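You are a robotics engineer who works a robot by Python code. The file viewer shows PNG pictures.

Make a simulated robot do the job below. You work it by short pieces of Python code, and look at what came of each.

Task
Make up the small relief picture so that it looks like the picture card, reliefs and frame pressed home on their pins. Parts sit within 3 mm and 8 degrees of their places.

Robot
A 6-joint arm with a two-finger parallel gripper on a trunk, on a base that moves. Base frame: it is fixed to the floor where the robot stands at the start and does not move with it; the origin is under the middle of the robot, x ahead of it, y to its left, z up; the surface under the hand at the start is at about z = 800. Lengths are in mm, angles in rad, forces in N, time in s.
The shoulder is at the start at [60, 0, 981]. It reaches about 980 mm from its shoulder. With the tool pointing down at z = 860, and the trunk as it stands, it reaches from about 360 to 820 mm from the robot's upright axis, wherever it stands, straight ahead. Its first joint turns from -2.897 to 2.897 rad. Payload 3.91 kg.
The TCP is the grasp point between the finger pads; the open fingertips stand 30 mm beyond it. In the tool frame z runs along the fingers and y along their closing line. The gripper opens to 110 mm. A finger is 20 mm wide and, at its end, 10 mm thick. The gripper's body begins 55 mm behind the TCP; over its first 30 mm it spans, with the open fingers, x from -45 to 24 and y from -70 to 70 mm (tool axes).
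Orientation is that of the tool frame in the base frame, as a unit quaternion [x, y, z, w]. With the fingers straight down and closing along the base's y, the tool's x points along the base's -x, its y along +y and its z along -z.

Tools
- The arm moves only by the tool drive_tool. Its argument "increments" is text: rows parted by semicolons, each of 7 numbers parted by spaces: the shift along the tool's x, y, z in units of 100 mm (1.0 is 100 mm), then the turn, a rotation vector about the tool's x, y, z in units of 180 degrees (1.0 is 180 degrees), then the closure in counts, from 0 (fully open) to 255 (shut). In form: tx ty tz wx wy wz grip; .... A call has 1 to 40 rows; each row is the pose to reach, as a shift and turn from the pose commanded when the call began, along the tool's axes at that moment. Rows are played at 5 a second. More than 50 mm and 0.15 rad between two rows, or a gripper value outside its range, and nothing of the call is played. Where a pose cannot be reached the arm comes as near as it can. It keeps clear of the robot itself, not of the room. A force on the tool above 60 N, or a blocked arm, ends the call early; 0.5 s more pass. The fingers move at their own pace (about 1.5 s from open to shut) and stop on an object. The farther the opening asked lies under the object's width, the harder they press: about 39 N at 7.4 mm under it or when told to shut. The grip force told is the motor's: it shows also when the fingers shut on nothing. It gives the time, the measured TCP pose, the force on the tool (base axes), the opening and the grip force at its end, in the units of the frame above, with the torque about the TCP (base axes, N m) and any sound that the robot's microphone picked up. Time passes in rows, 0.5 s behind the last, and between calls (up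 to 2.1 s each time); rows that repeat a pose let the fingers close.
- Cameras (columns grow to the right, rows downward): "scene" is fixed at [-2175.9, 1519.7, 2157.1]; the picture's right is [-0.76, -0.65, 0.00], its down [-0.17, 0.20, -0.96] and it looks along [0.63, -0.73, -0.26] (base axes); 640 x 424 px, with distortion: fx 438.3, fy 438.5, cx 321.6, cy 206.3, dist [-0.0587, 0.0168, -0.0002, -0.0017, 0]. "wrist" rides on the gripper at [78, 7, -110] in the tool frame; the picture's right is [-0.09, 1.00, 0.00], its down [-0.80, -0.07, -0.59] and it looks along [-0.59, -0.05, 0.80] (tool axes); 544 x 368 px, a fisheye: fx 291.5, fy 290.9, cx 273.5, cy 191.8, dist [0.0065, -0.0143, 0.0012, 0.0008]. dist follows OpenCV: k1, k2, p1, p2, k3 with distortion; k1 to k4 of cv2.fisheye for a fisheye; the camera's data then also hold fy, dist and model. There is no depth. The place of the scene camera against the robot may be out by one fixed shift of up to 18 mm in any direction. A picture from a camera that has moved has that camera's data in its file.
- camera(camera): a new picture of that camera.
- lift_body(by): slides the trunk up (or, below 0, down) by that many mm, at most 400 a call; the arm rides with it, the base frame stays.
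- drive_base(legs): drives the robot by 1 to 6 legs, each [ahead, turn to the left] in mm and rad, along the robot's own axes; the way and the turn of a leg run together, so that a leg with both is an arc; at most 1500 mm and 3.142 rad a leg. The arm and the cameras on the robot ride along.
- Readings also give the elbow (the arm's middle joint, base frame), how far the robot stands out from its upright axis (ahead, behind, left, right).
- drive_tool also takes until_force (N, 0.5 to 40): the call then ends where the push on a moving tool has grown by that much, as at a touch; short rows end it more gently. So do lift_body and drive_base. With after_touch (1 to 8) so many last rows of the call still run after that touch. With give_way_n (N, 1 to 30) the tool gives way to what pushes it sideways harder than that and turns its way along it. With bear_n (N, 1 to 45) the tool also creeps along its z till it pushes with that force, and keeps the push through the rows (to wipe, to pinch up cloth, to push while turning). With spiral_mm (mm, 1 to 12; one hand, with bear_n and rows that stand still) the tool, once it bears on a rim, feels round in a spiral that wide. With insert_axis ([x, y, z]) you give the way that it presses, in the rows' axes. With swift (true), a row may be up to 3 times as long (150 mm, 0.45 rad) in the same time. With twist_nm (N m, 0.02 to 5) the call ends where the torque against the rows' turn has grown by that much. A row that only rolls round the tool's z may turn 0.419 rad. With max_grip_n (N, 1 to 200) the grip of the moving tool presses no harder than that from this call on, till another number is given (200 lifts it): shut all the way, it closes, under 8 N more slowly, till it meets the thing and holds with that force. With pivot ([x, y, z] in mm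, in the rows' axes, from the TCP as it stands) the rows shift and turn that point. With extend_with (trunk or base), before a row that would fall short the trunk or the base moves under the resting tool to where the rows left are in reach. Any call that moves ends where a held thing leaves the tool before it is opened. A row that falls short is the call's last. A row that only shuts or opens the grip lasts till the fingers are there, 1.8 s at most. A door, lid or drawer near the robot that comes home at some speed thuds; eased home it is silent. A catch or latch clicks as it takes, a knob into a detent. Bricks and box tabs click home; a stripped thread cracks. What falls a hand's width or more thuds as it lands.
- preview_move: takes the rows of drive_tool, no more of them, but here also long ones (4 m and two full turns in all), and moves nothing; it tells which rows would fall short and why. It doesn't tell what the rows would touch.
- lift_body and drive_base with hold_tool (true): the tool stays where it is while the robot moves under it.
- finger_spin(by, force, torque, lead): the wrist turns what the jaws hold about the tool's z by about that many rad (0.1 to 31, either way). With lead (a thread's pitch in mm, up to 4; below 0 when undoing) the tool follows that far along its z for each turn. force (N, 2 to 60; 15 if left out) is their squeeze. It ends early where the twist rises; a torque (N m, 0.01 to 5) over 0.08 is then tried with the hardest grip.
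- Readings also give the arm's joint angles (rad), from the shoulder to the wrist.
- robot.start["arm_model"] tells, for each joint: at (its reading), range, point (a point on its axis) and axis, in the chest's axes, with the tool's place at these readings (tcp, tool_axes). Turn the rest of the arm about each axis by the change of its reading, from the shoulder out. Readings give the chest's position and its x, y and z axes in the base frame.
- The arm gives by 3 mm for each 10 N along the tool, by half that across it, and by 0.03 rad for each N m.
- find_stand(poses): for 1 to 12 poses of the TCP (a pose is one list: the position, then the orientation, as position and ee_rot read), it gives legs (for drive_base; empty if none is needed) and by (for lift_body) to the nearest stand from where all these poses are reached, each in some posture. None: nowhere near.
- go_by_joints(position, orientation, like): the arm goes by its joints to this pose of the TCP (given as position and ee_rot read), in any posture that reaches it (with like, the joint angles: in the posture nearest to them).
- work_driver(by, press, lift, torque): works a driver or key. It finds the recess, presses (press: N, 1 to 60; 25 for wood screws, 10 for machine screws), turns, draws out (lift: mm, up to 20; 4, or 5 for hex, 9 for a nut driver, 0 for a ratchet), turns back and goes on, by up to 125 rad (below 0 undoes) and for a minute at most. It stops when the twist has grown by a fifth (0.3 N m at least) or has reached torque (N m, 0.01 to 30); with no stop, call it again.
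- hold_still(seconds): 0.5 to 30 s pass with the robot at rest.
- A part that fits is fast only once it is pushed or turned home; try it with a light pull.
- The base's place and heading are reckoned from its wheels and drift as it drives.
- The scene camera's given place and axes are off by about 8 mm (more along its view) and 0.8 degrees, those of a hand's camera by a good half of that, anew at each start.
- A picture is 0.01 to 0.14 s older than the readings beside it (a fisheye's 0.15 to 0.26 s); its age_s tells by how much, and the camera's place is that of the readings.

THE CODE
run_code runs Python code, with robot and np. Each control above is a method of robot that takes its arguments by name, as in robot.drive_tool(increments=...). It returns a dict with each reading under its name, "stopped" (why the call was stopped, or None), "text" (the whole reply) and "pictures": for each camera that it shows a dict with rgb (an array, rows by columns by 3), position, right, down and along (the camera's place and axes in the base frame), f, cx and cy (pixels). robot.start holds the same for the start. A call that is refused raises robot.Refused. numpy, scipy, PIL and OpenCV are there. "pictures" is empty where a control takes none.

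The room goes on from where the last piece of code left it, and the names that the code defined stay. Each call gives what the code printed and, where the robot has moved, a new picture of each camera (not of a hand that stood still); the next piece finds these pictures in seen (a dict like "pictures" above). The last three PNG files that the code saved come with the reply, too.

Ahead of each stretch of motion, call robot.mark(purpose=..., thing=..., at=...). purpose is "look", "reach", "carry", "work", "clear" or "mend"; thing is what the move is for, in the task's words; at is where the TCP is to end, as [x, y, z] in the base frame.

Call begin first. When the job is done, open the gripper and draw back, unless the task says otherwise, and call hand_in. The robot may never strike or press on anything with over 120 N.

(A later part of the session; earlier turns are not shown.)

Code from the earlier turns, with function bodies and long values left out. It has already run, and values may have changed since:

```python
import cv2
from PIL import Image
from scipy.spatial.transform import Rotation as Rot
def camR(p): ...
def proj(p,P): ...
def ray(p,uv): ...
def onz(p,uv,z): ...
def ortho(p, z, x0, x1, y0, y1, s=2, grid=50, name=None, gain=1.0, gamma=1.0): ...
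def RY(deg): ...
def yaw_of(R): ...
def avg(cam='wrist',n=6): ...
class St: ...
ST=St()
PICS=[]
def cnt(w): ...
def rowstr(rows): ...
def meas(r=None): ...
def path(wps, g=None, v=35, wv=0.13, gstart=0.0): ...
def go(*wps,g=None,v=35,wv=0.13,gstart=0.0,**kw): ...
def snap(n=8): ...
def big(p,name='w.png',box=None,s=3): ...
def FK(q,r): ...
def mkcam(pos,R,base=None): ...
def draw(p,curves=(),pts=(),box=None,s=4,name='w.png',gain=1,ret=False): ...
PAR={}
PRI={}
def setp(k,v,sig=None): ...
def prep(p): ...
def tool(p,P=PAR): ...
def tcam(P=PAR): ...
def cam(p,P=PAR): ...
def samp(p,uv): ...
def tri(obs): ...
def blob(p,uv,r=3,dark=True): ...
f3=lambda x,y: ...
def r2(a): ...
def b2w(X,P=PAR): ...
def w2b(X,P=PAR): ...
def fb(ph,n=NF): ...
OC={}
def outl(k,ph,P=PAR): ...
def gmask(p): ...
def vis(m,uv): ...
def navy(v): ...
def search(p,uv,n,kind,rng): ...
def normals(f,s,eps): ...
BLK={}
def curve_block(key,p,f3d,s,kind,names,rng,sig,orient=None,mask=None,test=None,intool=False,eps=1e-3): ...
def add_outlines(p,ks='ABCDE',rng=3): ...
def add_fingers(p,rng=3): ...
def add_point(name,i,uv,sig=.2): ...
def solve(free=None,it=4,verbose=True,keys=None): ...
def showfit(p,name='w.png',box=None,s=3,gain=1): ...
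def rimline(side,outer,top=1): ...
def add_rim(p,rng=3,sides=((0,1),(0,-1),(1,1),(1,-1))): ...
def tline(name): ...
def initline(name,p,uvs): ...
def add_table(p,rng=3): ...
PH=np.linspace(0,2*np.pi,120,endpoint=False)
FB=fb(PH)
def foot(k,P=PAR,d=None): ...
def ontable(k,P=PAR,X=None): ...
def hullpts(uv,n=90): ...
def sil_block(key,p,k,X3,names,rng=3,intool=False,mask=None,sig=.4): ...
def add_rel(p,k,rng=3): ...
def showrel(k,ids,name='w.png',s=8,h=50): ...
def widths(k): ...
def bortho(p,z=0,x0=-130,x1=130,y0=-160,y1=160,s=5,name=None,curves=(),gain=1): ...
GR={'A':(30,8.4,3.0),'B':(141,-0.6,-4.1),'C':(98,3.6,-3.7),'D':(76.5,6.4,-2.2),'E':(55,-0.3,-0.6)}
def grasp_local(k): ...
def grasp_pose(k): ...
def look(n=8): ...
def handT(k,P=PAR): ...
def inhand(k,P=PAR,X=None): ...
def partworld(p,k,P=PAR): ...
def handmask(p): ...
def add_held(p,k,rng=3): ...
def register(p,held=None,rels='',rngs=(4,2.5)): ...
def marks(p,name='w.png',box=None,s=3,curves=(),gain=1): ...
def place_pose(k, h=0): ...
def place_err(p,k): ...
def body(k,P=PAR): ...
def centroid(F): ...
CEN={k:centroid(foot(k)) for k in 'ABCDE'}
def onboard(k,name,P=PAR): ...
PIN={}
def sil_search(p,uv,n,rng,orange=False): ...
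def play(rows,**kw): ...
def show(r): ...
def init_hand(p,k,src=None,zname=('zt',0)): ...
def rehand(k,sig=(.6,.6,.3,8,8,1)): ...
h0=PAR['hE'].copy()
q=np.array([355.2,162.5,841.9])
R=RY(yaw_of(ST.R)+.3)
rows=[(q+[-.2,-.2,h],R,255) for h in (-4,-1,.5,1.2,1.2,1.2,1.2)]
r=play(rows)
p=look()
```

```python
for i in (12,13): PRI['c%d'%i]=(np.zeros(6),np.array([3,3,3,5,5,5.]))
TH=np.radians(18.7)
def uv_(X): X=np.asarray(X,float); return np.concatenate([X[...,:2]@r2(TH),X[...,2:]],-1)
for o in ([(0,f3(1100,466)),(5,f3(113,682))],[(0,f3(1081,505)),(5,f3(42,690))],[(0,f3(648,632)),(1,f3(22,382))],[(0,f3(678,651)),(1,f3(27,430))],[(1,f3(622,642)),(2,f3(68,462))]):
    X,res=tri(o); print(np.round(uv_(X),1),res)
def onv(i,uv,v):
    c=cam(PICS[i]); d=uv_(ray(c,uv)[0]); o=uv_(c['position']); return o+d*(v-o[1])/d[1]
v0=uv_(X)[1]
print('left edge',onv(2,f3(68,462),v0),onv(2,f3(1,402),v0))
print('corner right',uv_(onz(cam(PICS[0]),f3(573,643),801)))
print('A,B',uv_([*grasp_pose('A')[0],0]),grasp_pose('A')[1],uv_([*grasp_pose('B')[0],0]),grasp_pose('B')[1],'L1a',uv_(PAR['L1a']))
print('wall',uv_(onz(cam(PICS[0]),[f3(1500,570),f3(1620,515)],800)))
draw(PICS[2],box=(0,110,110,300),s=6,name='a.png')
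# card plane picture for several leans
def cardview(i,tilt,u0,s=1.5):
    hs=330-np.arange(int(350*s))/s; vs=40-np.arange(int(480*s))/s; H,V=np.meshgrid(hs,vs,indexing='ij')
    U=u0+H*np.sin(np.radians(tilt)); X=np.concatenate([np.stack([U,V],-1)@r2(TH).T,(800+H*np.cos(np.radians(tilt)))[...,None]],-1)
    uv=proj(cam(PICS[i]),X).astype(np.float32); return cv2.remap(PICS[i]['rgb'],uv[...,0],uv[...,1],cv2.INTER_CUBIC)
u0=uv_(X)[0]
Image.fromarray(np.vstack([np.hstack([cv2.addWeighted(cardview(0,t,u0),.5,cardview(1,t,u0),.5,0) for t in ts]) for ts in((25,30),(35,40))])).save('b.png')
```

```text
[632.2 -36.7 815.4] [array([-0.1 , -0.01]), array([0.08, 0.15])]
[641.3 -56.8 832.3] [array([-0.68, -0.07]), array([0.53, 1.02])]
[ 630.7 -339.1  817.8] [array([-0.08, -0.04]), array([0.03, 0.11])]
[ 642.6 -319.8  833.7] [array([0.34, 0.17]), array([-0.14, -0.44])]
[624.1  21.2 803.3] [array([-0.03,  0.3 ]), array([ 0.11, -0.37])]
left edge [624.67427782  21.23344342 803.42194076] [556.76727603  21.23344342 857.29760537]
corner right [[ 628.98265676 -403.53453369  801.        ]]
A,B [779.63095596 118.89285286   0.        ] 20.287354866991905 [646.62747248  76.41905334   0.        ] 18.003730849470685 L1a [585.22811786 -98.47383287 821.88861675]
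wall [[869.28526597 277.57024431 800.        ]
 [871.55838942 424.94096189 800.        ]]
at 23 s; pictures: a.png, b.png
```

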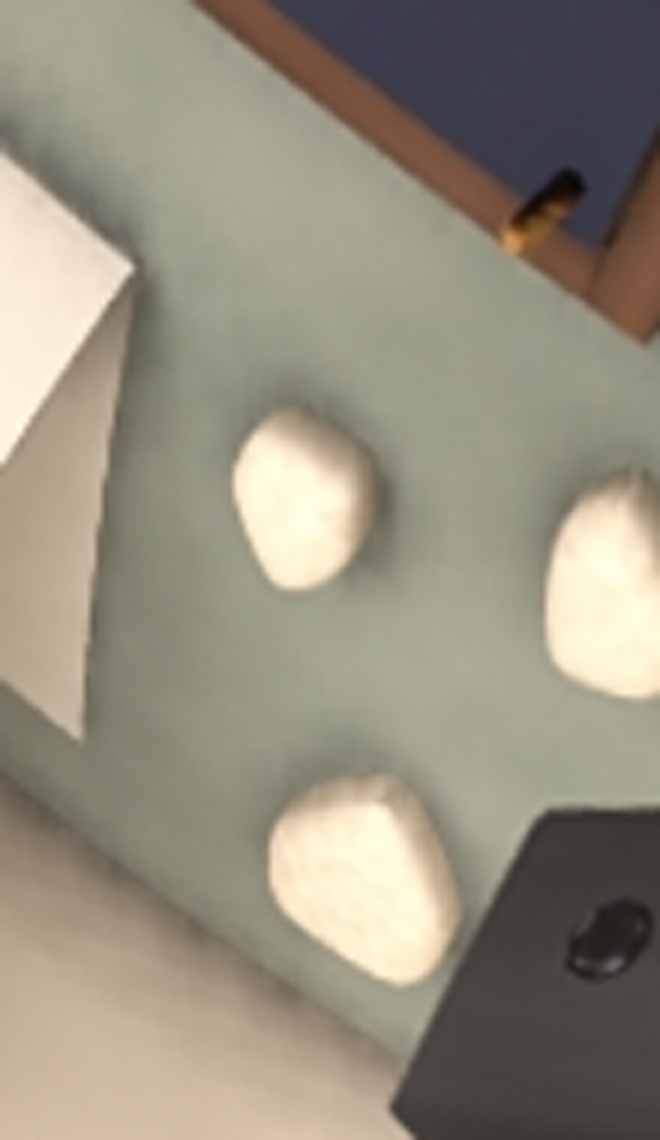

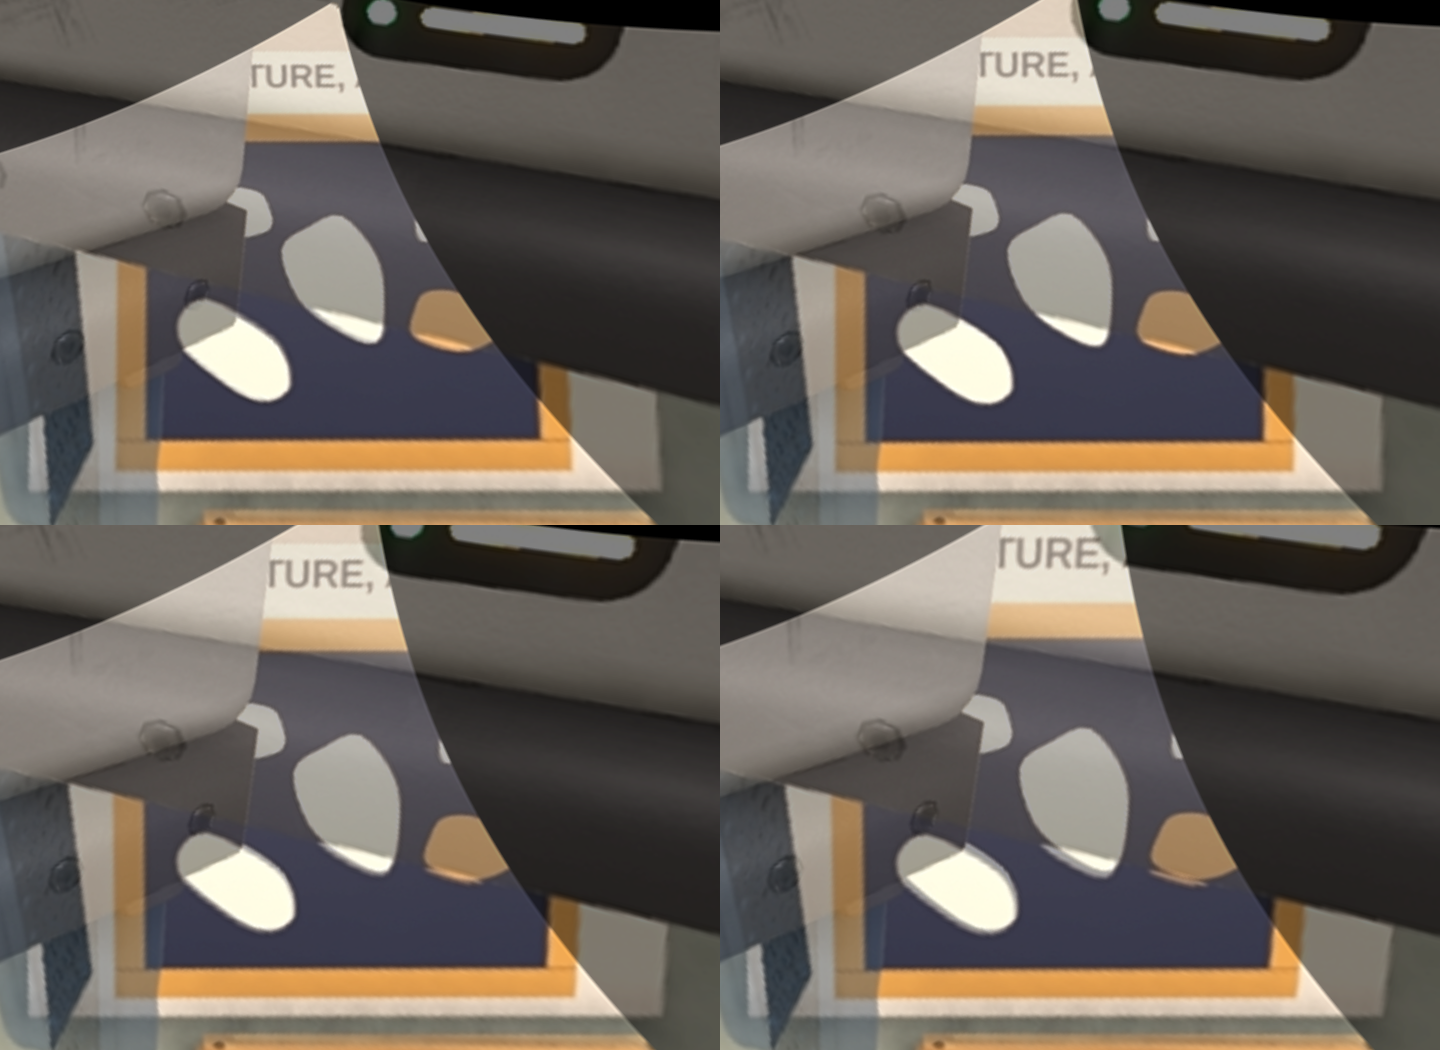

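```python
def U(u,v,z,a): xy=r2(TH)@[u,v]; return (xy[0],xy[1],z,a)
def boxpts(x0,x1,y0,y1,z0,z1,d=5):
    g=np.stack(np.meshgrid(*[np.linspace(a,b,int((b-a)/d)+2) for a,b in((x0,x1),(y0,y1),(z0,z1))]),-1).reshape(-1,3); return g
HULL={'body':boxpts(-45,24,-70,70,-85,-55),'upper':boxpts(-45,45,-70,70,-135,-85),'cam':boxpts(45,105,-25,40,-140,-85),'wrist':boxpts(-55,55,-55,55,-260,-135,10),'fing':boxpts(-10,10,-45,45,-55,8)}
def card_dist(X):
    Q=uv_(X); n=(Q[:,0]-623)*np.cos(np.pi/6)-(Q[:,2]-800)*.5; s=(Q[:,0]-623)*.5+(Q[:,2]-800)*np.cos(np.pi/6)
    return np.sqrt(np.clip(-n,0,None)**2+np.clip(s-320,0,None)**2+np.clip(Q[:,1]-22,0,None)**2+np.clip(-404-Q[:,1],0,None)**2)
def clearance(rows):
    return {k:round(float(min(card_dist(p+R.apply(H)).min() for p,R,g in rows)),1) for k,H in HULL.items()}
def run(rows,minc=9,**kw):
    c=clearance(rows); t=robot.preview_move(increments=rowstr(rows))['text']; print(len(rows),'rows',c)
    if 'every row' not in t or min(c.values())<minc: raise RuntimeError('not moved: '+t)
    return play(rows,**kw)
OPEN='ABCD'; DONE='E'
def placed(k,P=PAR):
    x,y,a=P['p'+k]; X=body(k,P); return b2w(np.c_[X[:,:2]@r2(np.radians(a)).T+OC[k]+[x,y],X[:,2]],P)
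setp('pE',[0,0,0],[2,2,3])
def hide_placed(p):
    hd=np.zeros((368,544),np.uint8)
    for k in DONE:
        c=cam(p); X=placed(k)
        if ((X-c['position'])@c['along']).min()>0: cv2.fillConvexPoly(hd,cv2.convexHull(np.round(proj(c,X)).astype(np.int32)),1)
    p['hide']=cv2.dilate(hd,np.ones((5,5),np.uint8))>0
def look(n=8):
    p=snap(n); prep(p); p['cmd']=(ST.p.copy(),ST.R); hide_placed(p); return p
robot.mark(purpose='clear',thing='oval white relief',at=[355,162,880])
q0=q+[-.3,-.6,.6]
play([(q0,R,255),(q0,R,cnt(47))])
g,a=grasp_pose('A'); print(g,a)
robot.mark(purpose='reach',thing='big white relief',at=[float(g[0]),float(g[1]),830.5])
rows=path([(357,165,875,72),U(470,110,905,48),U(600,135,905,28),U(740,122,885,21),(*g,858,a)],g=cnt(68),gstart=.15); rows.append(rows[-1])
run(rows)
p=look(); register(p,rels='A',rngs=(6,4,2.5)); solve(verbose=['zt','board','he','tA','shA','c%d'%p['id']],it=3); print(tool(p)[0],yaw_of(tool(p)[1]),ST.p,grasp_pose('A')); marks(p)
```

```text
t 24.0 pos [356.1 162.3 844.6] yaw 73.01 tilt [-0.0016 -0.0012] F [-0.3, 0.9, 0.0] T [0.02, 0.0, -0.01] w 47.0 gf 0.1 chest z 981.7
[700.35586122 362.57634452] 20.287354866991905
16 rows {'body': 26.3, 'upper': 25.7, 'cam': 69.8, 'wrist': 40.6, 'fing': 51.6}
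t 27.7 pos [700.5 360.9 859.3] yaw 20.39 tilt [ 0.0023 -0.0016] F [-0.2, 0.7, -0.1] T [0.01, -0.01, -0.01] w 67.7 gf 0.0 chest z 981.6
pic 14
(None, [0, 0, 0, 0], [0, 0, 0, 0, 0], [0, 0], [120])
median |r| 0.105 n 6359 step 0.354
  board [414.81 116.81 811.56 326.79] +- [0.35 0.24 0.39 1.33]
  c14 [ 0.11  0.13 -0.71 -0.21  0.24  0.23] +- [0.43 0.37 0.44 1.47 1.48 1.49]
  he [-3.93 -1.73  3.59 -3.24  0.86 10.31] +- [0.19 0.12 0.37 0.61 0.72 0.89]
  shA [ 0.98  9.94  6.28  6.46 -0.12] +- [0.15 0.53 1.1  2.01 0.31]
  tA [692.94 356.9  -10.09] +- [0.53 0.39 0.15]
  zt [799.77] +- [0.41]
[700.17097939 360.55491207 859.02020489] 20.458984982746596 [700.35586122 362.57634452 858.        ] (array([699.81787022, 362.5835716 ]), np.float64(19.910272624924318))
at 28 s; pictures: scene, wrist, w.png
```

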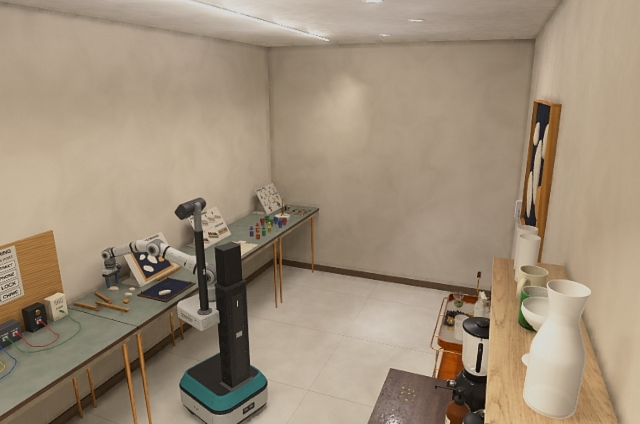

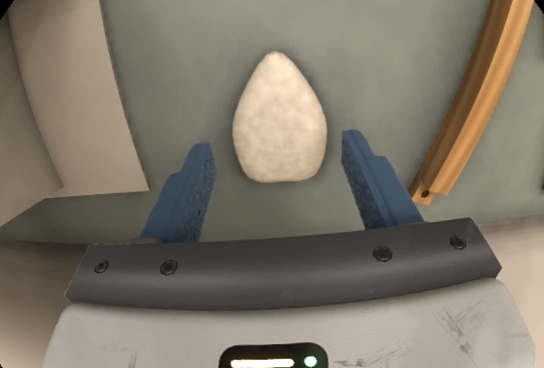

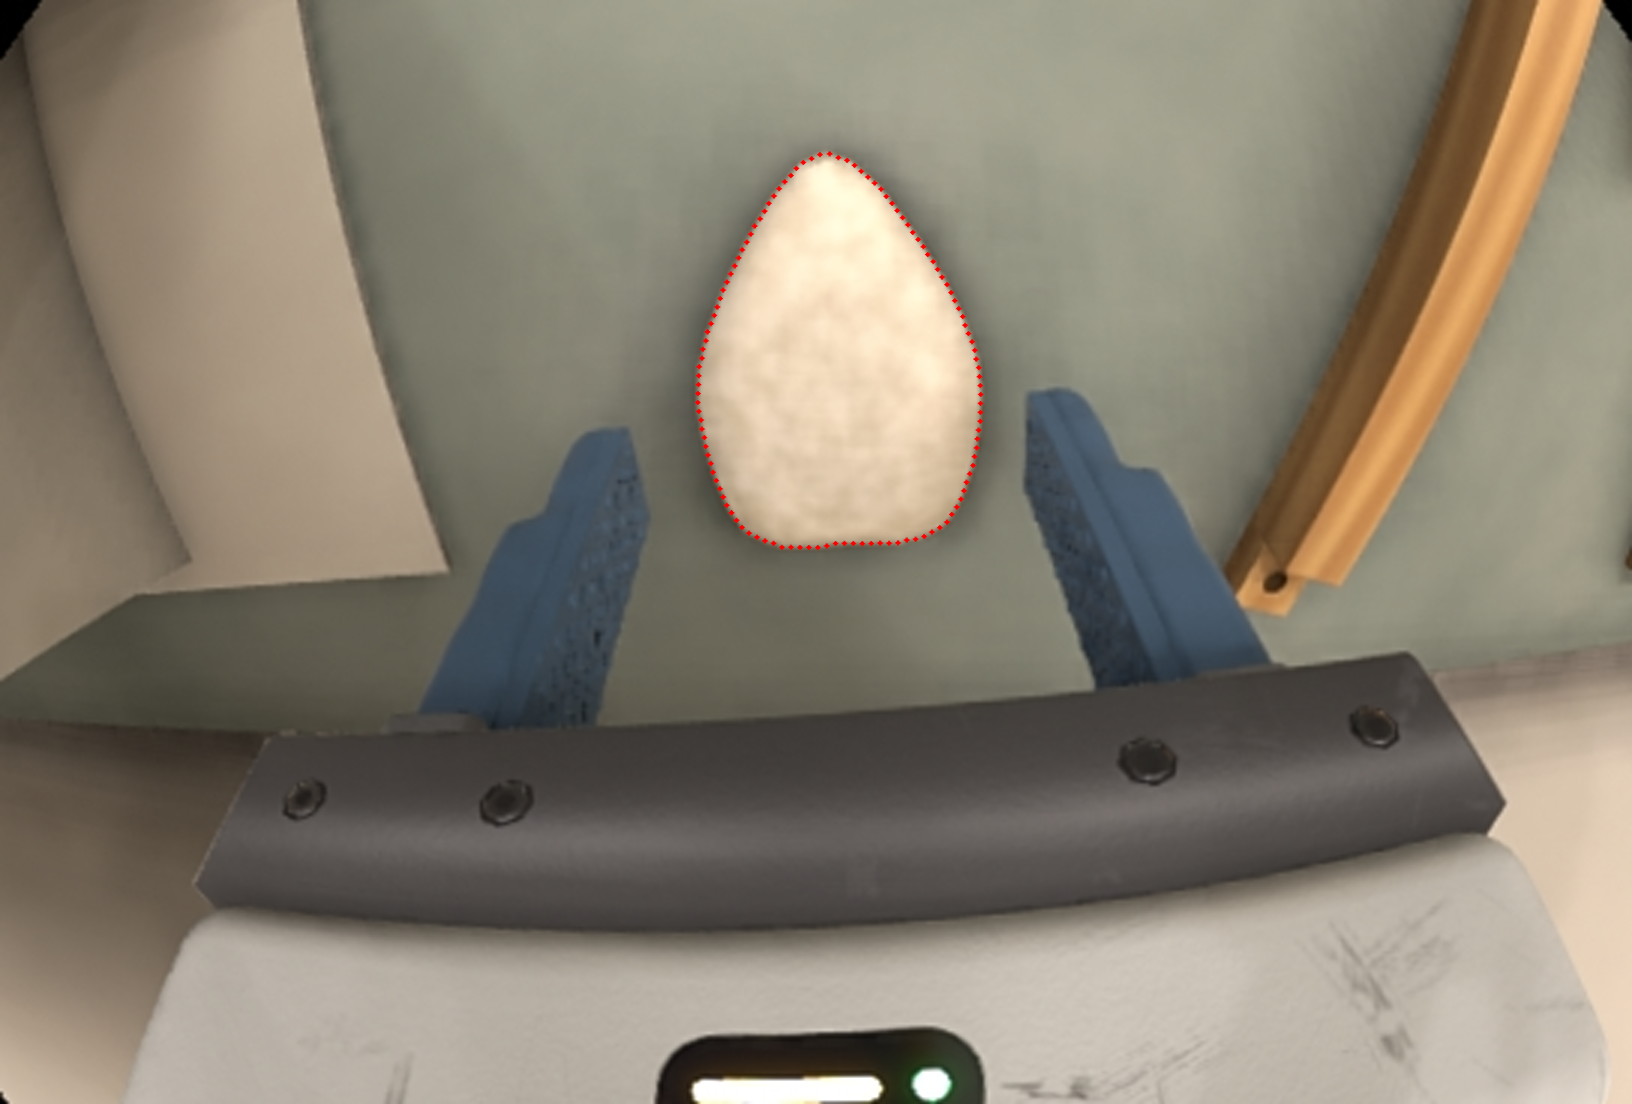

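```python
setp('sc',[3.0],[3])
def foot(k,P=PAR,d=None):
    X=(FB@P['o'+k])[:,None]*np.c_[np.cos(PH),np.sin(PH)]
    X=CEN[k]+(X-CEN[k])*(1+P['sc'][0]/100)
    t=np.roll(X,-2,0)-np.roll(X,2,0); t/=np.linalg.norm(t,axis=1)[:,None]
    return X+(P['sh'+k][0] if d is None else d)*np.c_[t[:,1],-t[:,0]]
for k in 'ABCDE': setp('sh'+k,[-.1,10,7,7,0],[.15,2,2,2,.3])
def addsc():
    for b in BLK.values():
        if any(n.startswith('sh') for n in b['names']) and 'sc' not in b['names']: b['names']=b['names']+['sc']
addsc()
PRI['c8']=(np.zeros(6),np.array([1,1,1,3,3,3.]))
solve(verbose=['zt','board','he','tA','sc','c14']+['sh'+k for k in 'ABCDE'],it=4)
for k,b in BLK.items():
    if k[1][0] in 'thg' and len(k)==2: r=b['f'](PAR); print(k,len(r),'%.2f %.2f'%(r.mean(),r.std()),end=' | ')
print(); place_err(PICS[13],'E'); print(PAR['hE'])
print({k:(np.round(CEN[k]+OC[k],1),np.round((PIN[k+'1']+PIN[k+'2'])[:2]/2,1)) for k in 'ABCDE'})
print(tool(p)[0],yaw_of(tool(p)[1]),ST.p,yaw_of(ST.R),grasp_pose('A'))
```

```text
median |r| 0.104 n 6359 step 0.277
  board [414.87 116.79 811.27 326.14] +- [0.36 0.25 0.4  1.33]
  c14 [ 0.25  0.25 -0.63  0.02 -0.14  0.16] +- [0.43 0.37 0.42 1.46 1.48 1.49]
  he [-3.88 -1.73  3.66 -3.43  0.73 10.55] +- [0.19 0.13 0.37 0.62 0.74 0.9 ]
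  sc [2.96] +- [0.36]
  shA [ 0.16  9.46  6.69  6.34 -0.3 ] +- [0.1  0.47 0.88 1.53 0.2 ]
  shB [-0.17  9.63  6.89  6.9  -0.02] +- [0.1  0.56 0.95 1.74 0.29]
  shC [-0.24  9.6   7.51  7.36 -0.  ] +- [0.1  0.56 0.9  1.6  0.29]
  shD [-0.2   8.85  7.9   6.63  0.05] +- [0.14 0.96 1.72 1.91 0.29]
  shE [0.11 9.87 8.03 8.36 0.  ] +- [0.06 0.34 1.39 1.52 0.18]
  tA [693.18 357.08 -10.1 ] +- [0.51 0.39 0.15]
  zt [799.62] +- [0.41]
(0, 'tD') 48 0.09 0.27 | (1, 'tE') 43 0.12 0.18 | (2, 'tE') 120 0.08 0.21 | (3, 'tE') 120 0.05 0.23 | (2, 'tA') 40 0.04 0.08 | (3, 'tA') 54 0.01 0.08 | (4, 'tA') 54 0.04 0.16 | (0, 'tB') 20 -0.03 0.17 | (2, 'tB') 55 0.02 0.12 | (3, 'tB') 40 0.03 0.12 | (4, 'tB') 30 0.01 0.10 | (0, 'tC') 38 0.18 0.29 | (2, 'tC') 67 0.01 0.13 | (3, 'tC') 35 0.00 0.10 | (4, 'tC') 42 -0.00 0.11 | (6, 'gE') 120 -0.09 0.30 | (7, 'gE') 93 -0.07 0.26 | (13, 'hE') 71 0.00 0.23 | (14, 'tA') 120 -0.02 0.21 | 
part err (base) xy [ 0.1  -0.07] height 0.61 yaw 0.01 tilt [0.0082 0.0075]
[ -0.37286188   0.89168781 -30.36154484   5.80338204   7.52086939 -54.37232639]
{'A': (array([5.5, 0.3]), array([5.6, 0.4])), 'B': (array([ 48.4, -66.5]), array([ 48.8, -66.6])), 'C': (array([44.3, 64.7]), array([44.4, 64.8])), 'D': (array([-22.5, -68.5]), array([-22.6, -68.3])), 'E': (array([-40.6,  66.1]), array([-47.5,  63.6]))}
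[700.31296649 360.6689669  859.09307668] 20.455015317756647 [700.35586122 362.57634452 858.        ] 20.287354866991905 (array([700.05343778, 362.76334488]), np.float64(19.90207933106737))
at 28 s; pictures: none, as the robot has not moved
```

```python
_sb=sil_block
def sil_block(key,p,k,X3,names,*a,**kw): return _sb(key,p,k,X3,names+['sc'],*a,**kw)
g,a=grasp_pose('A')
tg=np.array([g[0],g[1]+1.3,829.8])
rows=path([(tg[0],tg[1],842,a-.1),(*tg,a-.1)],v=10); rows.append((rows[-1][0],rows[-1][1],255))
run(rows,max_grip_n=12)
p=look(); init_hand(p,'A'); register(p,'A'); print(PAR['hA'],tool(p)[0],p['p0'],ST.p); marks(p,s=3)
```

```text
6 rows {'body': 26.8, 'upper': 26.3, 'cam': 70.5, 'wrist': 41.2, 'fing': 52.1}
t 30.2 pos [700.5 362.9 829.8] yaw 19.81 tilt [-0.0016 -0.0023] F [-1.0, 0.7, 1.1] T [-0.01, 0.01, -0.03] w 55.4 gf 9.8 chest z 981.7
pic 15
(84, [0, 0, 0, 0], [0, 0, 0, 0, 0], [0, 0], [])
[ -9.03974555  -2.89639215 -29.95956342   1.2757883   -5.17625968 -30.08997057] [700.14993678 363.46919721 829.58179378] [700.14993678 363.46919721 830.00198534] [700.05343778 364.06334488 829.8       ]
at 30 s; pictures: scene, wrist, w.png
```

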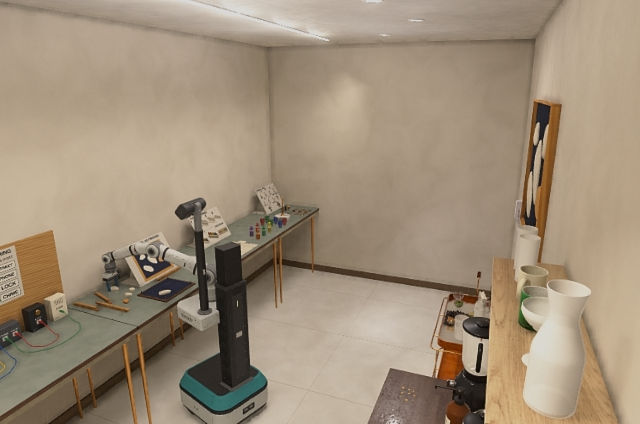

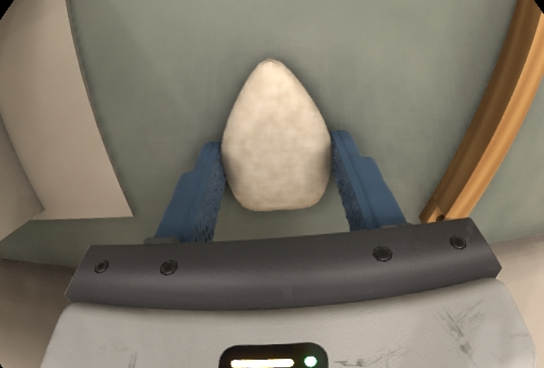

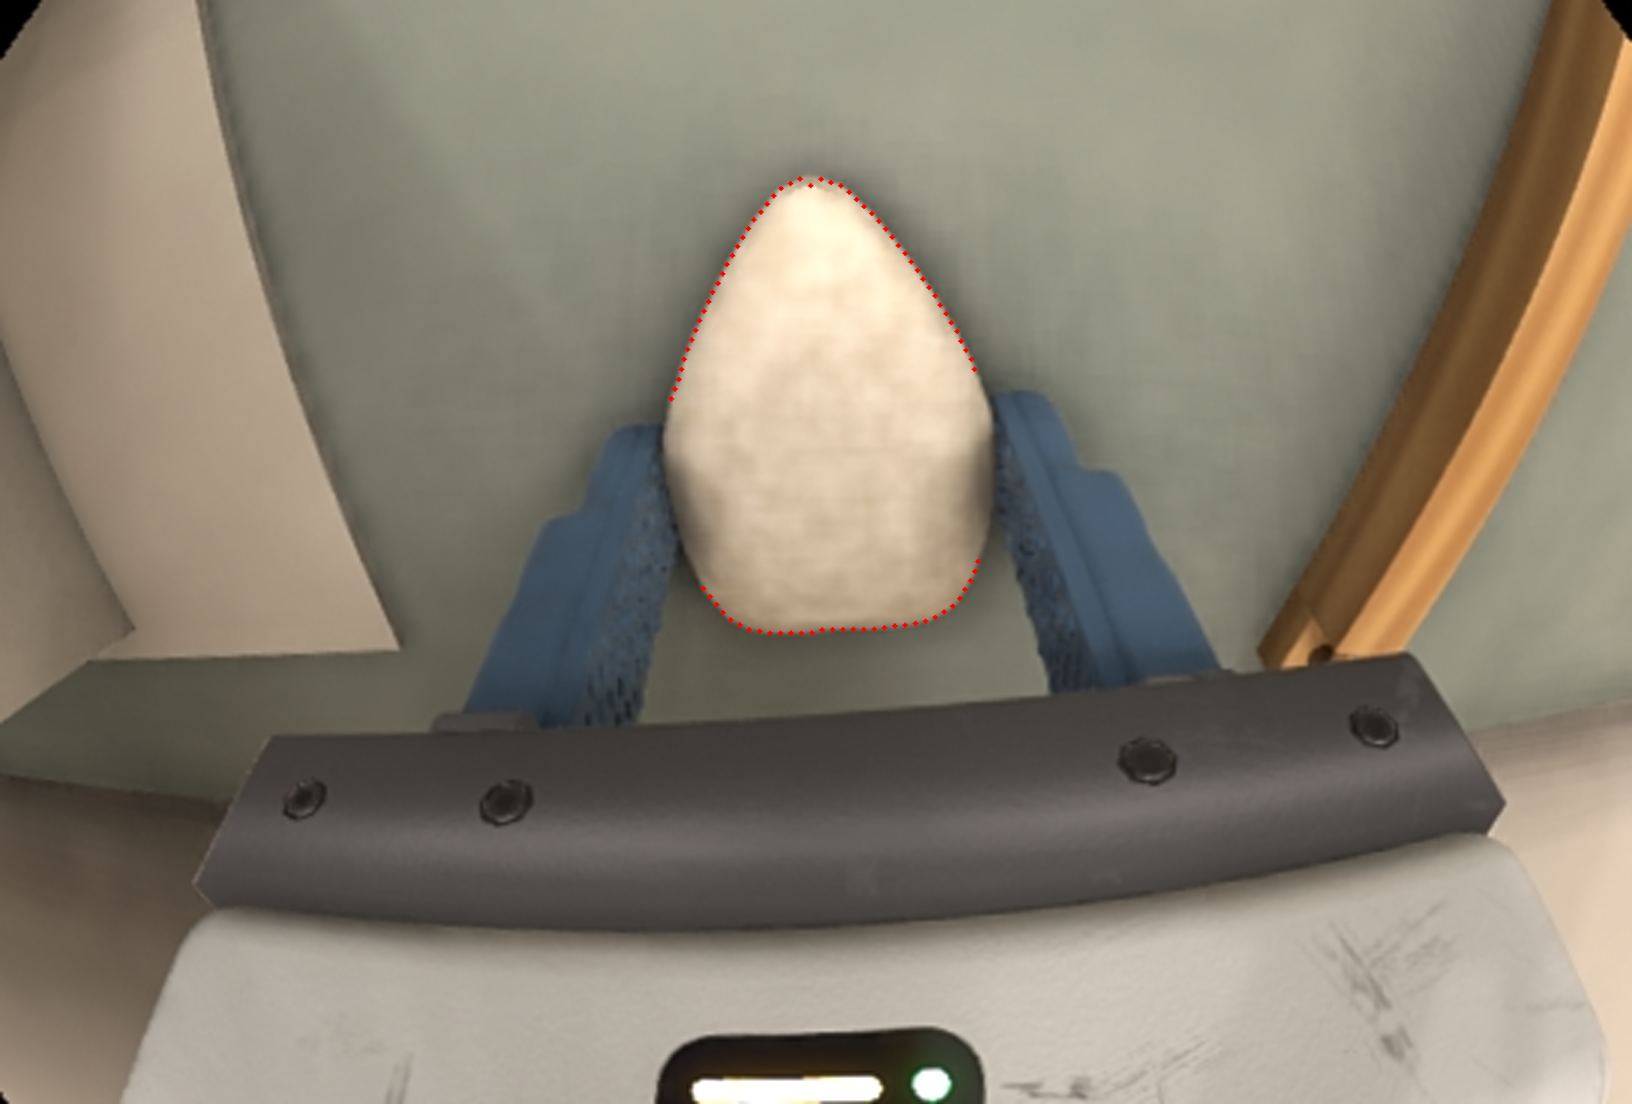

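```python
t,R=place_pose('A',12); a=yaw_of(R); print(t,a)
robot.mark(purpose='carry',thing='big white relief',at=[float(t[0]),float(t[1]),float(t[2]-12)])
t=t+[.4,1.0,0]
rows=path([U(776,120,858,20),U(700,122,876,23),U(570,108,880,33),U(460,5,874,46),(*t,a)],v=30); rows.append(rows[-1]); run(rows)
def hover_check(k):
    h0=PAR['h'+k].copy(); rehand(k)
    p=look(); add_held(p,k); r=BLK[(p['id'],'h'+k)]['f'](PAR); print('before refit %.2f %.2f'%(r.mean(),r.std()))
    register(p,k); print(h0,PAR['h'+k]); e,da=place_err(p,k); print('cmd',ST.p,'est',tool(p)[0]); return p,e,da,h0
p,e,da,h0=hover_check('A'); marks(p)
```

```text
[423.28763111 122.16901475 853.17667288] 48.776556130847275
17 rows {'body': 27.5, 'upper': 26.9, 'cam': 71.5, 'wrist': 42.2, 'fing': 52.9}
t 34.1 pos [423.6 122.4 853.5] yaw 48.77 tilt [0.0018 0.0008] F [0.5, -0.1, -0.8] T [0.0, -0.01, -0.02] w 55.3 gf 9.5 chest z 981.6
pic 16
before refit -0.22 0.50
(84, [0, 76, 19, 90], [12, 13, 11, 0, 23, 25, 30, 30], [5, 0], [])
[ -9.03974555  -2.89639215 -29.95956342   1.2757883   -5.17625968 -30.08997057] [ -9.32255154  -2.83018072 -29.80629112  -2.53082997 -16.58815999 -30.26720635]
part err (base) xy [-0.02 -0.43] height 11.50 yaw -0.12 tilt [-0.0144 -0.0114]
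cmd [423.68763111 123.16901475 853.17667288] est [423.37194704 121.74713984 852.5905415 ]
at 34 s; pictures: scene, wrist, w.png
```

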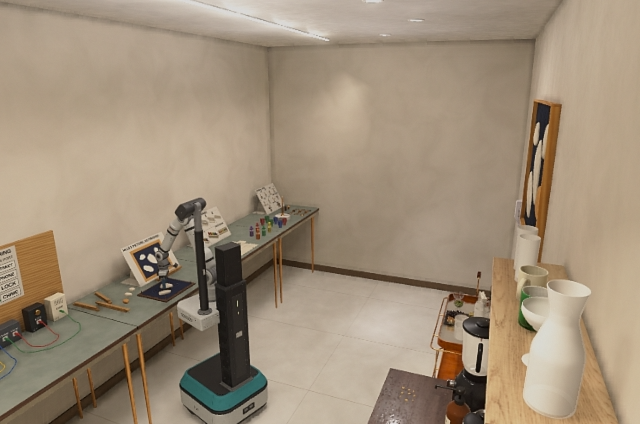

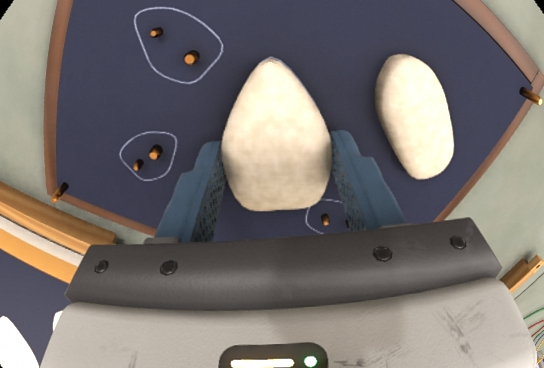

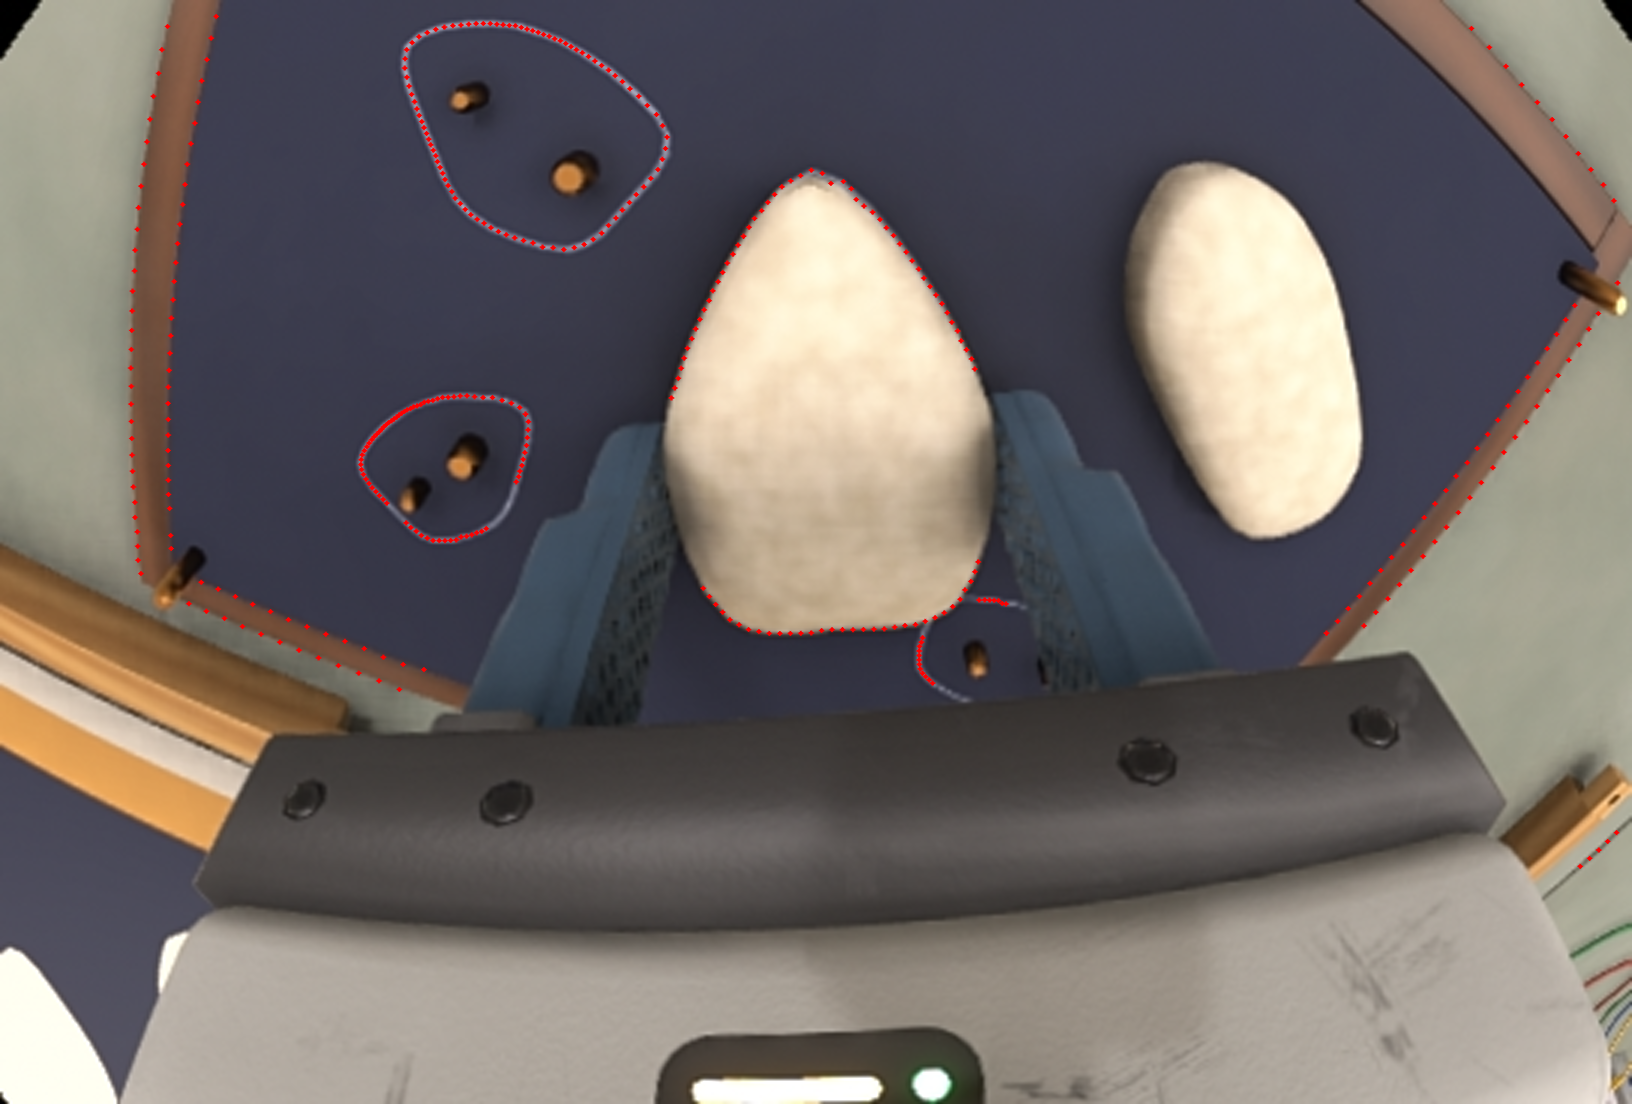

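```python
def hover_check(k,p=None):
    if p is None: p=look()
    add_held(p,k); b=BLK.pop((p['id'],'h'+k)); r=b['f'](PAR); far=b['m'][:,1]>165
    print('in-hand edge residuals: far %.2f+-%.2f near %.2f+-%.2f'%(np.median(r[far]),r[far].std(),np.median(r[~far]),r[~far].std()))
    register(p)
    for j in DONE: sil_block((p['id'],'p'+j),p,j,lambda P,j=j:placed(j,P),['p'+j,'sh'+j,'board'],2.5,mask=gmask({'width':p['width']})&~heldmask(k),sig=.7)
    solve(['c%d'%p['id']]+['p'+j for j in DONE],verbose=False,it=3)
    e,da=place_err(p,k); print('cmd',ST.p,'est',tool(p)[0],{j:np.round(PAR['p'+j],2) for j in DONE}); return p,e,da
def heldmask(k):
    hd=np.zeros((368,544),np.uint8); cv2.fillConvexPoly(hd,cv2.convexHull(np.round(proj(tcam(),inhand(k))).astype(np.int32)),1)
    return cv2.dilate(hd,np.ones((7,7),np.uint8))>0
PAR['hA']=h0.copy(); p,e,da=hover_check('A',p)
def lower(e,da,gain=.8):
    q=ST.p-[gain*e[0],gain*e[1],e[2]]; R=Rot.from_euler('z',-gain*da,degrees=True)*ST.R
    r=play([(q+[0,0,h],R,255) for h in (10,8.7,7.7,6.7,5.7,4.5,3.3,2.3)],until_force=5); return q,R,r
q,R,r=lower(e,da); p,e,da=hover_check('A')
```

```text
in-hand edge residuals: far -0.20+-0.33 near -0.25+-0.58
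(None, [0, 76, 19, 90], [12, 13, 11, 0, 23, 25, 30, 30], [5, 0], [])
part err (base) xy [ 0.21 -0.27] height 11.34 yaw 0.05 tilt [-0.004  -0.0052]
cmd [423.68763111 123.16901475 853.17667288] est [423.37131246 121.75065308 852.57423807] {'E': array([ 0.15,  0.35, -0.43])}
t 36.0 pos [425.  121.6 844.9] yaw 48.77 tilt [0.0018 0.0008] F [-0.9, -0.9, -0.8] T [-0.01, 0.05, -0.01] w 55.3 gf 9.4 chest z 981.6
pic 17
in-hand edge residuals: far -0.20+-0.32 near -0.15+-0.41
(None, [0, 74, 21, 90], [10, 13, 9, 0, 21, 23, 30, 30], [4, 0], [])
part err (base) xy [ 0.24 -0.17] height 4.12 yaw 0.01 tilt [-0.0047 -0.0052]
cmd [423.51691784 123.38173262 844.14019373] est [423.38011468 121.84791794 845.36353612] {'E': array([ 0.17,  0.34, -0.48])}
at 36 s; pictures: scene, wrist
```

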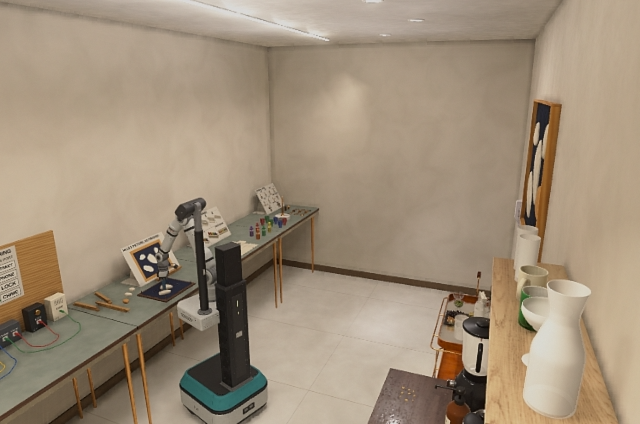

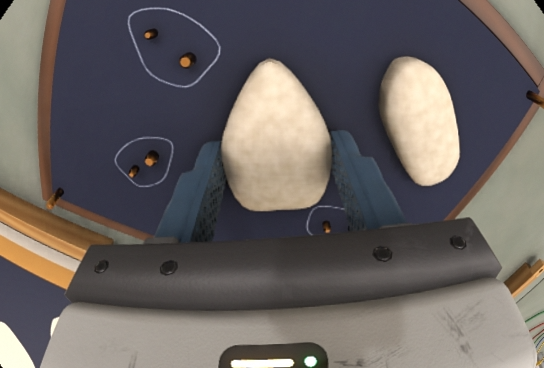

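```python
def press(q,R,name,depth=8.5):
    robot.mark(purpose='work',thing=name,at=[float(v) for v in q])
    hs=list(np.linspace(1,-depth,7))+[-depth]*2
    return play([(q+[0,0,h],R,255) for h in hs],max_grip_n=32)
r=press(q,R,'big white relief'); p,e,da=hover_check('A'); PRI['c%d'%p['id']]=(np.zeros(6),np.array([2,2,2,4,4,4.]))
```

```text
t 37.9 pos [422.9 122.5 842.7] yaw 48.77 tilt [ 0.0008 -0.0018] F [-1.1, -0.8, 19.0] T [-0.07, 0.13, 0.0] w 55.0 gf 28.8 chest z 980.2
    {'mean force': [-1.86, -0.61, 19.33], 'heard': 'snap'}
pic 18
in-hand edge residuals: far -0.09+-0.29 near -0.10+-0.41
(None, [0, 75, 24, 90], [9, 12, 9, 0, 19, 22, 31, 31], [4, 0], [])
part err (base) xy [-0.12 -0.21] height 0.57 yaw -0.00 tilt [-0.0045 -0.0035]
cmd [423.51691784 123.38173262 833.34019373] est [423.03319562 121.85011672 841.79132459] {'E': array([ 0.18,  0.34, -0.45])}
at 38 s; pictures: scene, wrist
```

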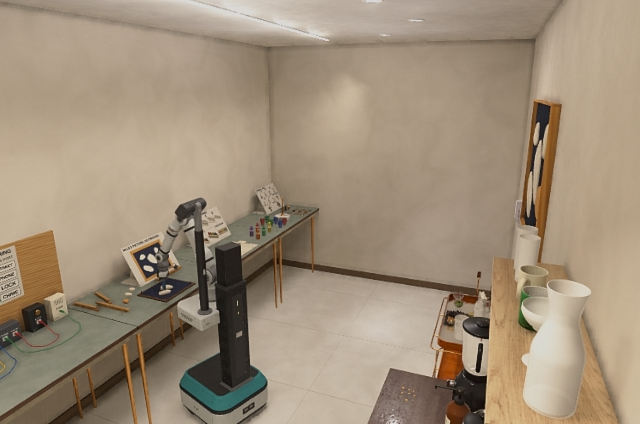

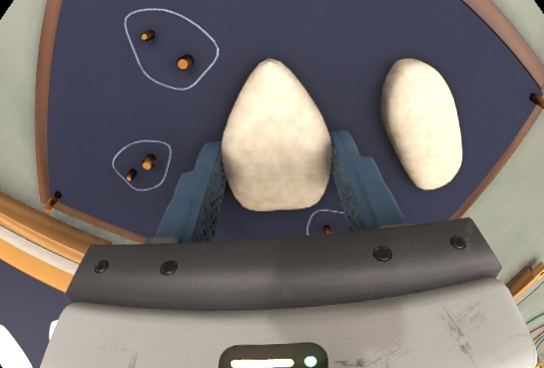

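```python
def pull(q,R,h=1.2):
    r=play([(q+[0,0,z],R,255) for z in (-4.5,-1.5,h-.7,h,h,h)]); return r['mean force'][2]
def release(q,R,w,name,up=30):
    robot.mark(purpose='clear',thing=name,at=[float(q[0]),float(q[1]),float(q[2]+up)])
    return play([(q+[0,0,.5],R,255),(q+[0,0,.5],R,cnt(w))])
fz=pull(q,R)
for k in 'BCD':
    w=widths(k); print(k); print(np.round(w[{'B':range(41,66,3),'C':range(92,106,2),'D':range(70,85,2)}[k]],1))
assert fz<-1.5
release(q,R,64,'big white relief'); OPEN='BCD'; DONE='EA'; setp('pA',[0,0,0],[2,2,3])
GR['C']=(98-180,-3.6,3.7)
g,a=grasp_pose('C'); print(g,a)
robot.mark(purpose='reach',thing='small pointed white relief',at=[float(g[0]),float(g[1]),830.7])
rows=path([(q[0]+1,q[1]+2,872,48),(475,225,888,41),(g[0]-6,g[1]-12,872,a+.5),(g[0],g[1]+1.3,858,a)],g=cnt(48),gstart=.3); rows.append(rows[-1]); run(rows)
def pre_check(k,rels=None):
    p=look(); register(p,rels=rels or k,rngs=(6,4,2.5)); 
    solve(['c%d'%p['id']]+[a+j for j in (rels or k) for a in('t','sh')],verbose=['t'+k,'sh'+k,'c%d'%p['id']],it=3)
    t,R=tool(p); print('est',t,yaw_of(R),'cmd',ST.p,yaw_of(ST.R),'want',grasp_pose(k)); return p
p=pre_check('C','BC'); marks(p)
```

```text
t 39.2 pos [422.9 122.5 842.7] yaw 48.77 tilt [ 0.0008 -0.0018] F [0.0, -0.3, -5.7] T [-0.06, -0.04, -0.05] w 55.0 gf 29.1 chest z 981.4
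    {'mean force': [-0.52, -0.17, -5.68]}
B
[[41.  42.8  3.8 -1.8 -1.1]
 [44.  42.7  3.8 -0.7 -1.5]
 [47.  42.6  3.9  0.4 -1.8]
 [50.  42.4  3.9  1.4 -1.9]
 [53.  42.2  3.9  2.5 -1.8]
 [56.  42.   3.9  3.6 -1. ]
 [59.  41.8  3.8  4.6  4.1]
 [62.  42.   3.4  5.6  7.6]
 [65.  42.1  3.1  6.6  7.8]]
C
[[ 92.   31.8  -3.1  11.    2.7]
 [ 94.   31.5  -3.4   8.4   3. ]
 [ 96.   31.4  -3.5   5.9   3.2]
 [ 98.   31.4  -3.7   3.4   3.3]
 [100.   31.4  -3.8   0.1   3.2]
 [102.   31.6  -3.8  -3.1   3.1]
 [104.   31.9  -3.8  -5.2   2.9]]
D
[[70.  36.  -1.4 10.2  6.1]
 [72.  35.9 -1.6  9.3  6.1]
 [74.  35.8 -1.9  8.7  6.1]
 [76.  35.7 -2.2  7.6  6.1]
 [78.  35.6 -2.4  5.3  6.2]
 [80.  35.8 -2.6  3.1  6.3]
 [82.  35.9 -2.7  2.2  6.4]
 [84.  36.1 -2.9  1.9  6.6]]
t 39.9 pos [424.3 122.9 844.4] yaw 48.77 tilt [0.0018 0.0008] F [-0.2, -0.7, -1.4] T [0.0, -0.05, -0.01] w 63.7 gf 0.1 chest z 981.7
[534.53619625 338.97119698] 33.25779536520065
11 rows {'body': 63.2, 'upper': 73.6, 'cam': 144.6, 'wrist': 99.9, 'fing': 76.8}
t 42.6 pos [535.  339.1 858.8] yaw 33.10 tilt [-0.0033 -0.0031] F [-0.6, 0.1, 0.0] T [0.0, -0.01, -0.02] w 47.9 gf 0.0 chest z 981.5
pic 19
(None, [0, 0, 0], [0, 0, 0, 0, 0], [0, 0], [83, 120])
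median |r| 0.116 n 530 step 0.076
  c19 [ 1.57  0.11 -0.32 -0.33 -1.21 -0.18] +- [0.19 0.11 0.25 1.42 1.45 1.31]
  tC [539.6  337.94 114.96] +- [0.18 0.08 0.17]
  shC [ 0.05  9.27  7.62  7.16 -0.25] +- [0.06 0.41 0.79 1.3  0.26]
est [535.76706293 338.939057   858.32183829] 33.15304334451608 cmd [534.53619625 340.27119698 858.        ] 33.25779536520065 want (array([534.57148926, 339.08751529]), np.float64(32.956248904456686))
at 43 s; pictures: scene, wrist, w.png
```

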